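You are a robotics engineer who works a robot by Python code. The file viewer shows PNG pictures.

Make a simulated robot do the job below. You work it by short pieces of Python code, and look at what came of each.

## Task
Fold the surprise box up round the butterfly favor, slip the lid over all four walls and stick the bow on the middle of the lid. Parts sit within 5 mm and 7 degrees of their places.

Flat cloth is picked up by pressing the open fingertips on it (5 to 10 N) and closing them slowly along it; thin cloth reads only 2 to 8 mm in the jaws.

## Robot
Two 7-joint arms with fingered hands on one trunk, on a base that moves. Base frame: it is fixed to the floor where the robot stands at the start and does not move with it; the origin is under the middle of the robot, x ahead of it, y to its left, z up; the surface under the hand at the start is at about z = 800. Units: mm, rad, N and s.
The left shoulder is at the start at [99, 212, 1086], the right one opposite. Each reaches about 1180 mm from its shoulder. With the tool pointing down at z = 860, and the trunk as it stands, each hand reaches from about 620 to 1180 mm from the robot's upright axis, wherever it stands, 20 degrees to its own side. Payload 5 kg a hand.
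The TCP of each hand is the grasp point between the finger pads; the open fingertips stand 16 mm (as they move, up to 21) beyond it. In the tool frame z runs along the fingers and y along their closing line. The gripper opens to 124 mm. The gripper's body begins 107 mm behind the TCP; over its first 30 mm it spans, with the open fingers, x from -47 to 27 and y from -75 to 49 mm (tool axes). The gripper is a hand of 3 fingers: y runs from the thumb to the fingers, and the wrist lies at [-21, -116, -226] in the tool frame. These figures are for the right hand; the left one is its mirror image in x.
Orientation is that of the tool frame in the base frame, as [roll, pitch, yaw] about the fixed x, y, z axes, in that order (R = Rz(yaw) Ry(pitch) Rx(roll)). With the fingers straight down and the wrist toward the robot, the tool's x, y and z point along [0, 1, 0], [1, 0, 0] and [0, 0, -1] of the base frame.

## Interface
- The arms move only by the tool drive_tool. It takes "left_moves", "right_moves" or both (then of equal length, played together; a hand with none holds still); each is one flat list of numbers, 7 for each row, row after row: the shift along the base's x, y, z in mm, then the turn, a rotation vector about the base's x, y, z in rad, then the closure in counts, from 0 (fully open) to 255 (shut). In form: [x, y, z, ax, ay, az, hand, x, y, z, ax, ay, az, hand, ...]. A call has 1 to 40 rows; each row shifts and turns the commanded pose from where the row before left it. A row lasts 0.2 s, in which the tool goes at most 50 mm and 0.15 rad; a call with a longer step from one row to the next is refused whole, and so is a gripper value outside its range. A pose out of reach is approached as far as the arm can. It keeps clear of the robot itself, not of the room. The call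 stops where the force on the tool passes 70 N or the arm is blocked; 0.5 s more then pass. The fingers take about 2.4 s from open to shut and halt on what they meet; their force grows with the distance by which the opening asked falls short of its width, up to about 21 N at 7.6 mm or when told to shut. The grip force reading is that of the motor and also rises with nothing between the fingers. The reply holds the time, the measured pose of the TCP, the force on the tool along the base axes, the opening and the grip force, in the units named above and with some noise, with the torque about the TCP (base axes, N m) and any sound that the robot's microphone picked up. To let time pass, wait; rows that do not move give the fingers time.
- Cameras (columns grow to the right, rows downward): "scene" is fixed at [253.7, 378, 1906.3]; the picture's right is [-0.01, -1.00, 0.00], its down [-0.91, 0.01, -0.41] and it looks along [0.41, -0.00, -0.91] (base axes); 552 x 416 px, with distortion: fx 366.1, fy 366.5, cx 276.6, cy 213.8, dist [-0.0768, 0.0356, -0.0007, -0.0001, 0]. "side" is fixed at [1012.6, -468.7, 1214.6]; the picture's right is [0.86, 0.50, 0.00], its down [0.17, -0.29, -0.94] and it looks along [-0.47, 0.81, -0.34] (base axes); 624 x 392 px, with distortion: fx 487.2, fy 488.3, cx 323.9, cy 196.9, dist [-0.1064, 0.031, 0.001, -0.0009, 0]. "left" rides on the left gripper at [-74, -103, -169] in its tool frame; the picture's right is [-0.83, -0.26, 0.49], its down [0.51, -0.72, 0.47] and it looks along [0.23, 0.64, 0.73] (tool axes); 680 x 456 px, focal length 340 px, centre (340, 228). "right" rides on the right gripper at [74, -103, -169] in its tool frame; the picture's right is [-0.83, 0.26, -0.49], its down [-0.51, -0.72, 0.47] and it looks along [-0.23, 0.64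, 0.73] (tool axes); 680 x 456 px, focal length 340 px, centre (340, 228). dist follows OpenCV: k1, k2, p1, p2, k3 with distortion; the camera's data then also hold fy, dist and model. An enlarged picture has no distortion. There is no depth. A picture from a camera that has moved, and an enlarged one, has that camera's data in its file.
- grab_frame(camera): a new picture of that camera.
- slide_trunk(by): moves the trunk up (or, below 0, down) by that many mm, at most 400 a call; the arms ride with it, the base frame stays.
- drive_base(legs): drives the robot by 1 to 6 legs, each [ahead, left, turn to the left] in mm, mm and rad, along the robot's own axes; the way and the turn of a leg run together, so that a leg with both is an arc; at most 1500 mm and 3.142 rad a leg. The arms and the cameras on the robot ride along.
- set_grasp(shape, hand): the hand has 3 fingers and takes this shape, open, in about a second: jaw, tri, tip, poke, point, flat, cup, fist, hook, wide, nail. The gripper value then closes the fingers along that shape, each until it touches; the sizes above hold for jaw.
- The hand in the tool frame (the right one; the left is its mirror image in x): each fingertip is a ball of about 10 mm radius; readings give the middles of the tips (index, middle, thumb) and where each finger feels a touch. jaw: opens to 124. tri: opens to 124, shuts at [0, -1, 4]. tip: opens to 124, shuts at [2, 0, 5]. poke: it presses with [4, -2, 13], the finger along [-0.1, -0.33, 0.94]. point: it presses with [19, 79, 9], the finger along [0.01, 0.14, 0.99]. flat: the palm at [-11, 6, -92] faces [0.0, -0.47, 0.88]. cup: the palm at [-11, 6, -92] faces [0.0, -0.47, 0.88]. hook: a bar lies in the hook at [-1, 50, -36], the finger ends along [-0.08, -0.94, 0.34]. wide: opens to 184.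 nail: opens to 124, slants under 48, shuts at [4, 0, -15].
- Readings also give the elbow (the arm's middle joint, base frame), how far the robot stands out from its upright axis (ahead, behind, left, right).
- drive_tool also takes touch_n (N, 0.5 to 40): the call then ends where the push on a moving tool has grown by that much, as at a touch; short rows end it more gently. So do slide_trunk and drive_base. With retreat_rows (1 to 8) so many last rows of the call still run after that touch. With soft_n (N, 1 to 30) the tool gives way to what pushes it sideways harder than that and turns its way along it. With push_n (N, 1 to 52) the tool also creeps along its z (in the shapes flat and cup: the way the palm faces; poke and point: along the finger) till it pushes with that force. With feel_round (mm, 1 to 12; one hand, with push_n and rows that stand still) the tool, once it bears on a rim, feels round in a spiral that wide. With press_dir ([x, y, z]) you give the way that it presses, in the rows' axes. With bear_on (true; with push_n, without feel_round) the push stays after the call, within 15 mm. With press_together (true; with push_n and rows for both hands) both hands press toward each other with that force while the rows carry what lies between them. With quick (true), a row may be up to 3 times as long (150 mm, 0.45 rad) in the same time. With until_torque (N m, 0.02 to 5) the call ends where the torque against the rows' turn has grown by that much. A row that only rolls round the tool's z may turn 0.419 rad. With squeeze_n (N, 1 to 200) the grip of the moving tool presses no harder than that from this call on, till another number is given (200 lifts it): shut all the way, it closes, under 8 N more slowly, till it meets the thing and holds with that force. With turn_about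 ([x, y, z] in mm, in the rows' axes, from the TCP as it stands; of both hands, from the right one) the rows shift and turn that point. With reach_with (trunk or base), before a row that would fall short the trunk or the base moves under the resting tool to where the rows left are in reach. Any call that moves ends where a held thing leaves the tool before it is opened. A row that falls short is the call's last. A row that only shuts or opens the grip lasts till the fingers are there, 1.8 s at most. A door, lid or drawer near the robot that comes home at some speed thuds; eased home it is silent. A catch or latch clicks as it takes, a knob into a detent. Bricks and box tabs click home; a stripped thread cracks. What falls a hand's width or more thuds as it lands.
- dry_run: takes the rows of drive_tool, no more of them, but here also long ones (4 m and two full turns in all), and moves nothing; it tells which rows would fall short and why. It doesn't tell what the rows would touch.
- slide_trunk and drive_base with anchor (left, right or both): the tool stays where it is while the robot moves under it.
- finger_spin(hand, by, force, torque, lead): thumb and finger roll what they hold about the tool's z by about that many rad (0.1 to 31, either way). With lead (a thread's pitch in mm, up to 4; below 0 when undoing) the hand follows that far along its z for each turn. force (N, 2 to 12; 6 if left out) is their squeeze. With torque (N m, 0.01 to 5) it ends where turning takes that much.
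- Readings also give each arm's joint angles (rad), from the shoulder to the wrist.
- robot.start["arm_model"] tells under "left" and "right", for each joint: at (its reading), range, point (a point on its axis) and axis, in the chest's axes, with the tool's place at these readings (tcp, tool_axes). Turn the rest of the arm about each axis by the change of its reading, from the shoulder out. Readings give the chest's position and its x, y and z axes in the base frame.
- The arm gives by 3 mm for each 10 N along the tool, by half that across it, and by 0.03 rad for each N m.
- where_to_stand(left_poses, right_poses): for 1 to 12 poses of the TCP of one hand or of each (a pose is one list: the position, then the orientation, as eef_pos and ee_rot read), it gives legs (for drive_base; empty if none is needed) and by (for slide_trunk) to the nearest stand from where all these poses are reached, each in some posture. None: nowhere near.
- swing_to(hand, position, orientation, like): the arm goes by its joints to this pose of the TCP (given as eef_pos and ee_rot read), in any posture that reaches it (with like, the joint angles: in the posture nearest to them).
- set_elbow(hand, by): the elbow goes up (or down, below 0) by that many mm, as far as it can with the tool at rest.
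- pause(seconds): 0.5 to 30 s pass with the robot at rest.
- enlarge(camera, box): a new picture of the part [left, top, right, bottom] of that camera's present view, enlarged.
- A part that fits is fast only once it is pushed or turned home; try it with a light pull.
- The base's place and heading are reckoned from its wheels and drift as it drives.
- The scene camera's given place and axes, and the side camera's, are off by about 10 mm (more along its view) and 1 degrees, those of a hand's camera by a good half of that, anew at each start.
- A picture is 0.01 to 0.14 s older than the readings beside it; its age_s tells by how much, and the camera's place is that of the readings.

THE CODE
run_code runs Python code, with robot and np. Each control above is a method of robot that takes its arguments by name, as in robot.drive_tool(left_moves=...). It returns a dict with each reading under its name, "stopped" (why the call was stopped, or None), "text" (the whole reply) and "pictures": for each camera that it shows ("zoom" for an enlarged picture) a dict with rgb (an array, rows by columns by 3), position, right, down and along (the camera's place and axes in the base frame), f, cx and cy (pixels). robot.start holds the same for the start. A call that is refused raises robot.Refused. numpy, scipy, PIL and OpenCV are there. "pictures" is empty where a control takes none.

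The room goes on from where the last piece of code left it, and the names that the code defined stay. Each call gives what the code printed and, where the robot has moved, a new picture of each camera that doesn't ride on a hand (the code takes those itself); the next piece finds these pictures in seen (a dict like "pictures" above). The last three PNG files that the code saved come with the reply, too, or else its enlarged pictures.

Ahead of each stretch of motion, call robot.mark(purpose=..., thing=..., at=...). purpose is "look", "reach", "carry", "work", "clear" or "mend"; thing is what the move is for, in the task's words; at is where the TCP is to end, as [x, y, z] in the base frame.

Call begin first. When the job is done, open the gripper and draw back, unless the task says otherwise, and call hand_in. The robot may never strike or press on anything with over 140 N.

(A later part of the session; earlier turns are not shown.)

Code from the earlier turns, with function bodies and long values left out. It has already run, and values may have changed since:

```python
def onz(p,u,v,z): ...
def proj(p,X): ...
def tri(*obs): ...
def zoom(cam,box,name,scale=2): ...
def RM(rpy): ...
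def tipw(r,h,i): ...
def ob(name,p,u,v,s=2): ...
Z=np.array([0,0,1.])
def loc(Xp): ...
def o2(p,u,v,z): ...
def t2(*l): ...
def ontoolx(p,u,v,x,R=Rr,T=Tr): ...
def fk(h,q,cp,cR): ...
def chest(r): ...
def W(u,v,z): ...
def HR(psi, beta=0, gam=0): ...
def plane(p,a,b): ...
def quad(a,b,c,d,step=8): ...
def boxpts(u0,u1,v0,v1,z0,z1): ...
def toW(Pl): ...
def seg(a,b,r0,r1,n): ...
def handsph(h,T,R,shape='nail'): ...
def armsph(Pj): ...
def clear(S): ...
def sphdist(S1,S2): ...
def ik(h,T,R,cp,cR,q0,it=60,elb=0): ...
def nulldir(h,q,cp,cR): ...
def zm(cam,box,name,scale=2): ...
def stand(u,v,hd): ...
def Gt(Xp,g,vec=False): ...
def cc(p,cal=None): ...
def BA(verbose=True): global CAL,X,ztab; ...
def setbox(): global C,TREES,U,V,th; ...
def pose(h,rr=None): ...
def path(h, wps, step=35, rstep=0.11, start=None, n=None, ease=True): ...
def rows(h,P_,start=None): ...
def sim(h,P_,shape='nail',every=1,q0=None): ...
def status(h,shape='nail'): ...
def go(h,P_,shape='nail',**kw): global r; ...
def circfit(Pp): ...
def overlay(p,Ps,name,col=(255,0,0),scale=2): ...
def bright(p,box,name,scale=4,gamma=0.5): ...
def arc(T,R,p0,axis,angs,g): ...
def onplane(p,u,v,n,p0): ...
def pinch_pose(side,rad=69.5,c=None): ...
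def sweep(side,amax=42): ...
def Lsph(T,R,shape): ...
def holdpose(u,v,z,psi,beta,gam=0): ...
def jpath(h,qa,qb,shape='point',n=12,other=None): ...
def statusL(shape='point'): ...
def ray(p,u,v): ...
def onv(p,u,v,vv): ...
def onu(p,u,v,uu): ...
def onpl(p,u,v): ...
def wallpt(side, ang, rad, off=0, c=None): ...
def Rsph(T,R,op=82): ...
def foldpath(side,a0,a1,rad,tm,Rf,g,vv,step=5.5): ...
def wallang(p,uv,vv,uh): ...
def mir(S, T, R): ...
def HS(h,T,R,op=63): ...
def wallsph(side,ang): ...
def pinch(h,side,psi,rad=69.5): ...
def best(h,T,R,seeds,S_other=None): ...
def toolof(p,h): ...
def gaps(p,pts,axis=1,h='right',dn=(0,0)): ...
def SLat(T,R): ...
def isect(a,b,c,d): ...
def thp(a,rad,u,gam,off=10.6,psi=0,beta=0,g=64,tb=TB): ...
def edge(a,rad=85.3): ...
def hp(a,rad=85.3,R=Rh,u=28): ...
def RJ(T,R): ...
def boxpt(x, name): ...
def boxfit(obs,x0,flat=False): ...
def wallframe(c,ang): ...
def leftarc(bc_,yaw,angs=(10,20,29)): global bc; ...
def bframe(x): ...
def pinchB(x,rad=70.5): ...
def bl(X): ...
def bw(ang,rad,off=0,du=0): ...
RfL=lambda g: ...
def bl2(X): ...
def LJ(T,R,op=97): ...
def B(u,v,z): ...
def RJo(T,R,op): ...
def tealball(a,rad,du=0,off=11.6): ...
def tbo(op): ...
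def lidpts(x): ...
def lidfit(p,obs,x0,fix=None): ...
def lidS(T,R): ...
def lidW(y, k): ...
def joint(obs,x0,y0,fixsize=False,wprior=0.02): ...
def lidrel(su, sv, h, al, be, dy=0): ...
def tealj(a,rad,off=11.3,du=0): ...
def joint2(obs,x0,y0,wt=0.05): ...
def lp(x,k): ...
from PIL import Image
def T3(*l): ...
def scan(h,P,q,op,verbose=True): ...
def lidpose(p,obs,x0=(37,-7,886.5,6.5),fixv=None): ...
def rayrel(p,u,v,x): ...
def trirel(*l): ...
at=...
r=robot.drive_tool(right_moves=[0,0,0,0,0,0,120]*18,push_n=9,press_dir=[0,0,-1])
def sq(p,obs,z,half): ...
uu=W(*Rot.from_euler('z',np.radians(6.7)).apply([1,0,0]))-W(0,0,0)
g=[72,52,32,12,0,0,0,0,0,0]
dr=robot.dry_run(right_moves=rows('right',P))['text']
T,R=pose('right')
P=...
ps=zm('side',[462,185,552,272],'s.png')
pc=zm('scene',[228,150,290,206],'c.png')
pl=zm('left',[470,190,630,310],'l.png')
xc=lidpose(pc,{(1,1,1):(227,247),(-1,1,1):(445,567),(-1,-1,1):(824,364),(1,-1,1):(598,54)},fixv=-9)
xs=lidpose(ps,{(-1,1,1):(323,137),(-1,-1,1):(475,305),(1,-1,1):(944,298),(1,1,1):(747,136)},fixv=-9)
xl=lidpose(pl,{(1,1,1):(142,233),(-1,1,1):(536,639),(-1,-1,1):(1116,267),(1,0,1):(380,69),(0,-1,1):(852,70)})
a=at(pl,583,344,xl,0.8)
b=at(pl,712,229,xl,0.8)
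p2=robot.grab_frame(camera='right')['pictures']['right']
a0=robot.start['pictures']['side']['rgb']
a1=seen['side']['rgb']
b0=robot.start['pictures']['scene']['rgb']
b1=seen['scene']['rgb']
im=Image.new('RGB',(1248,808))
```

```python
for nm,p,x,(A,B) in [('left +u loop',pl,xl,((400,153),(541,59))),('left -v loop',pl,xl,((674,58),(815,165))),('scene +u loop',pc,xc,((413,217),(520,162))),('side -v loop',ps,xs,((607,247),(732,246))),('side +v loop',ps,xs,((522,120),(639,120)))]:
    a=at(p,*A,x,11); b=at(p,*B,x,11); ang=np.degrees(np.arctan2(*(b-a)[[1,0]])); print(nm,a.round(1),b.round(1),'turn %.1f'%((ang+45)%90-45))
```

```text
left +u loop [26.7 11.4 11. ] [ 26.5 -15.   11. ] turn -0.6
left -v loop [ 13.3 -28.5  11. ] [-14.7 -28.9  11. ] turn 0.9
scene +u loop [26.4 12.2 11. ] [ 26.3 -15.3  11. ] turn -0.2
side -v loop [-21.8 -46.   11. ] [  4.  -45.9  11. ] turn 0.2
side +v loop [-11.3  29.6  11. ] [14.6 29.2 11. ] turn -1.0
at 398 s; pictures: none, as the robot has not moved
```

Request:
hand_in()

```text
Handed in.
```

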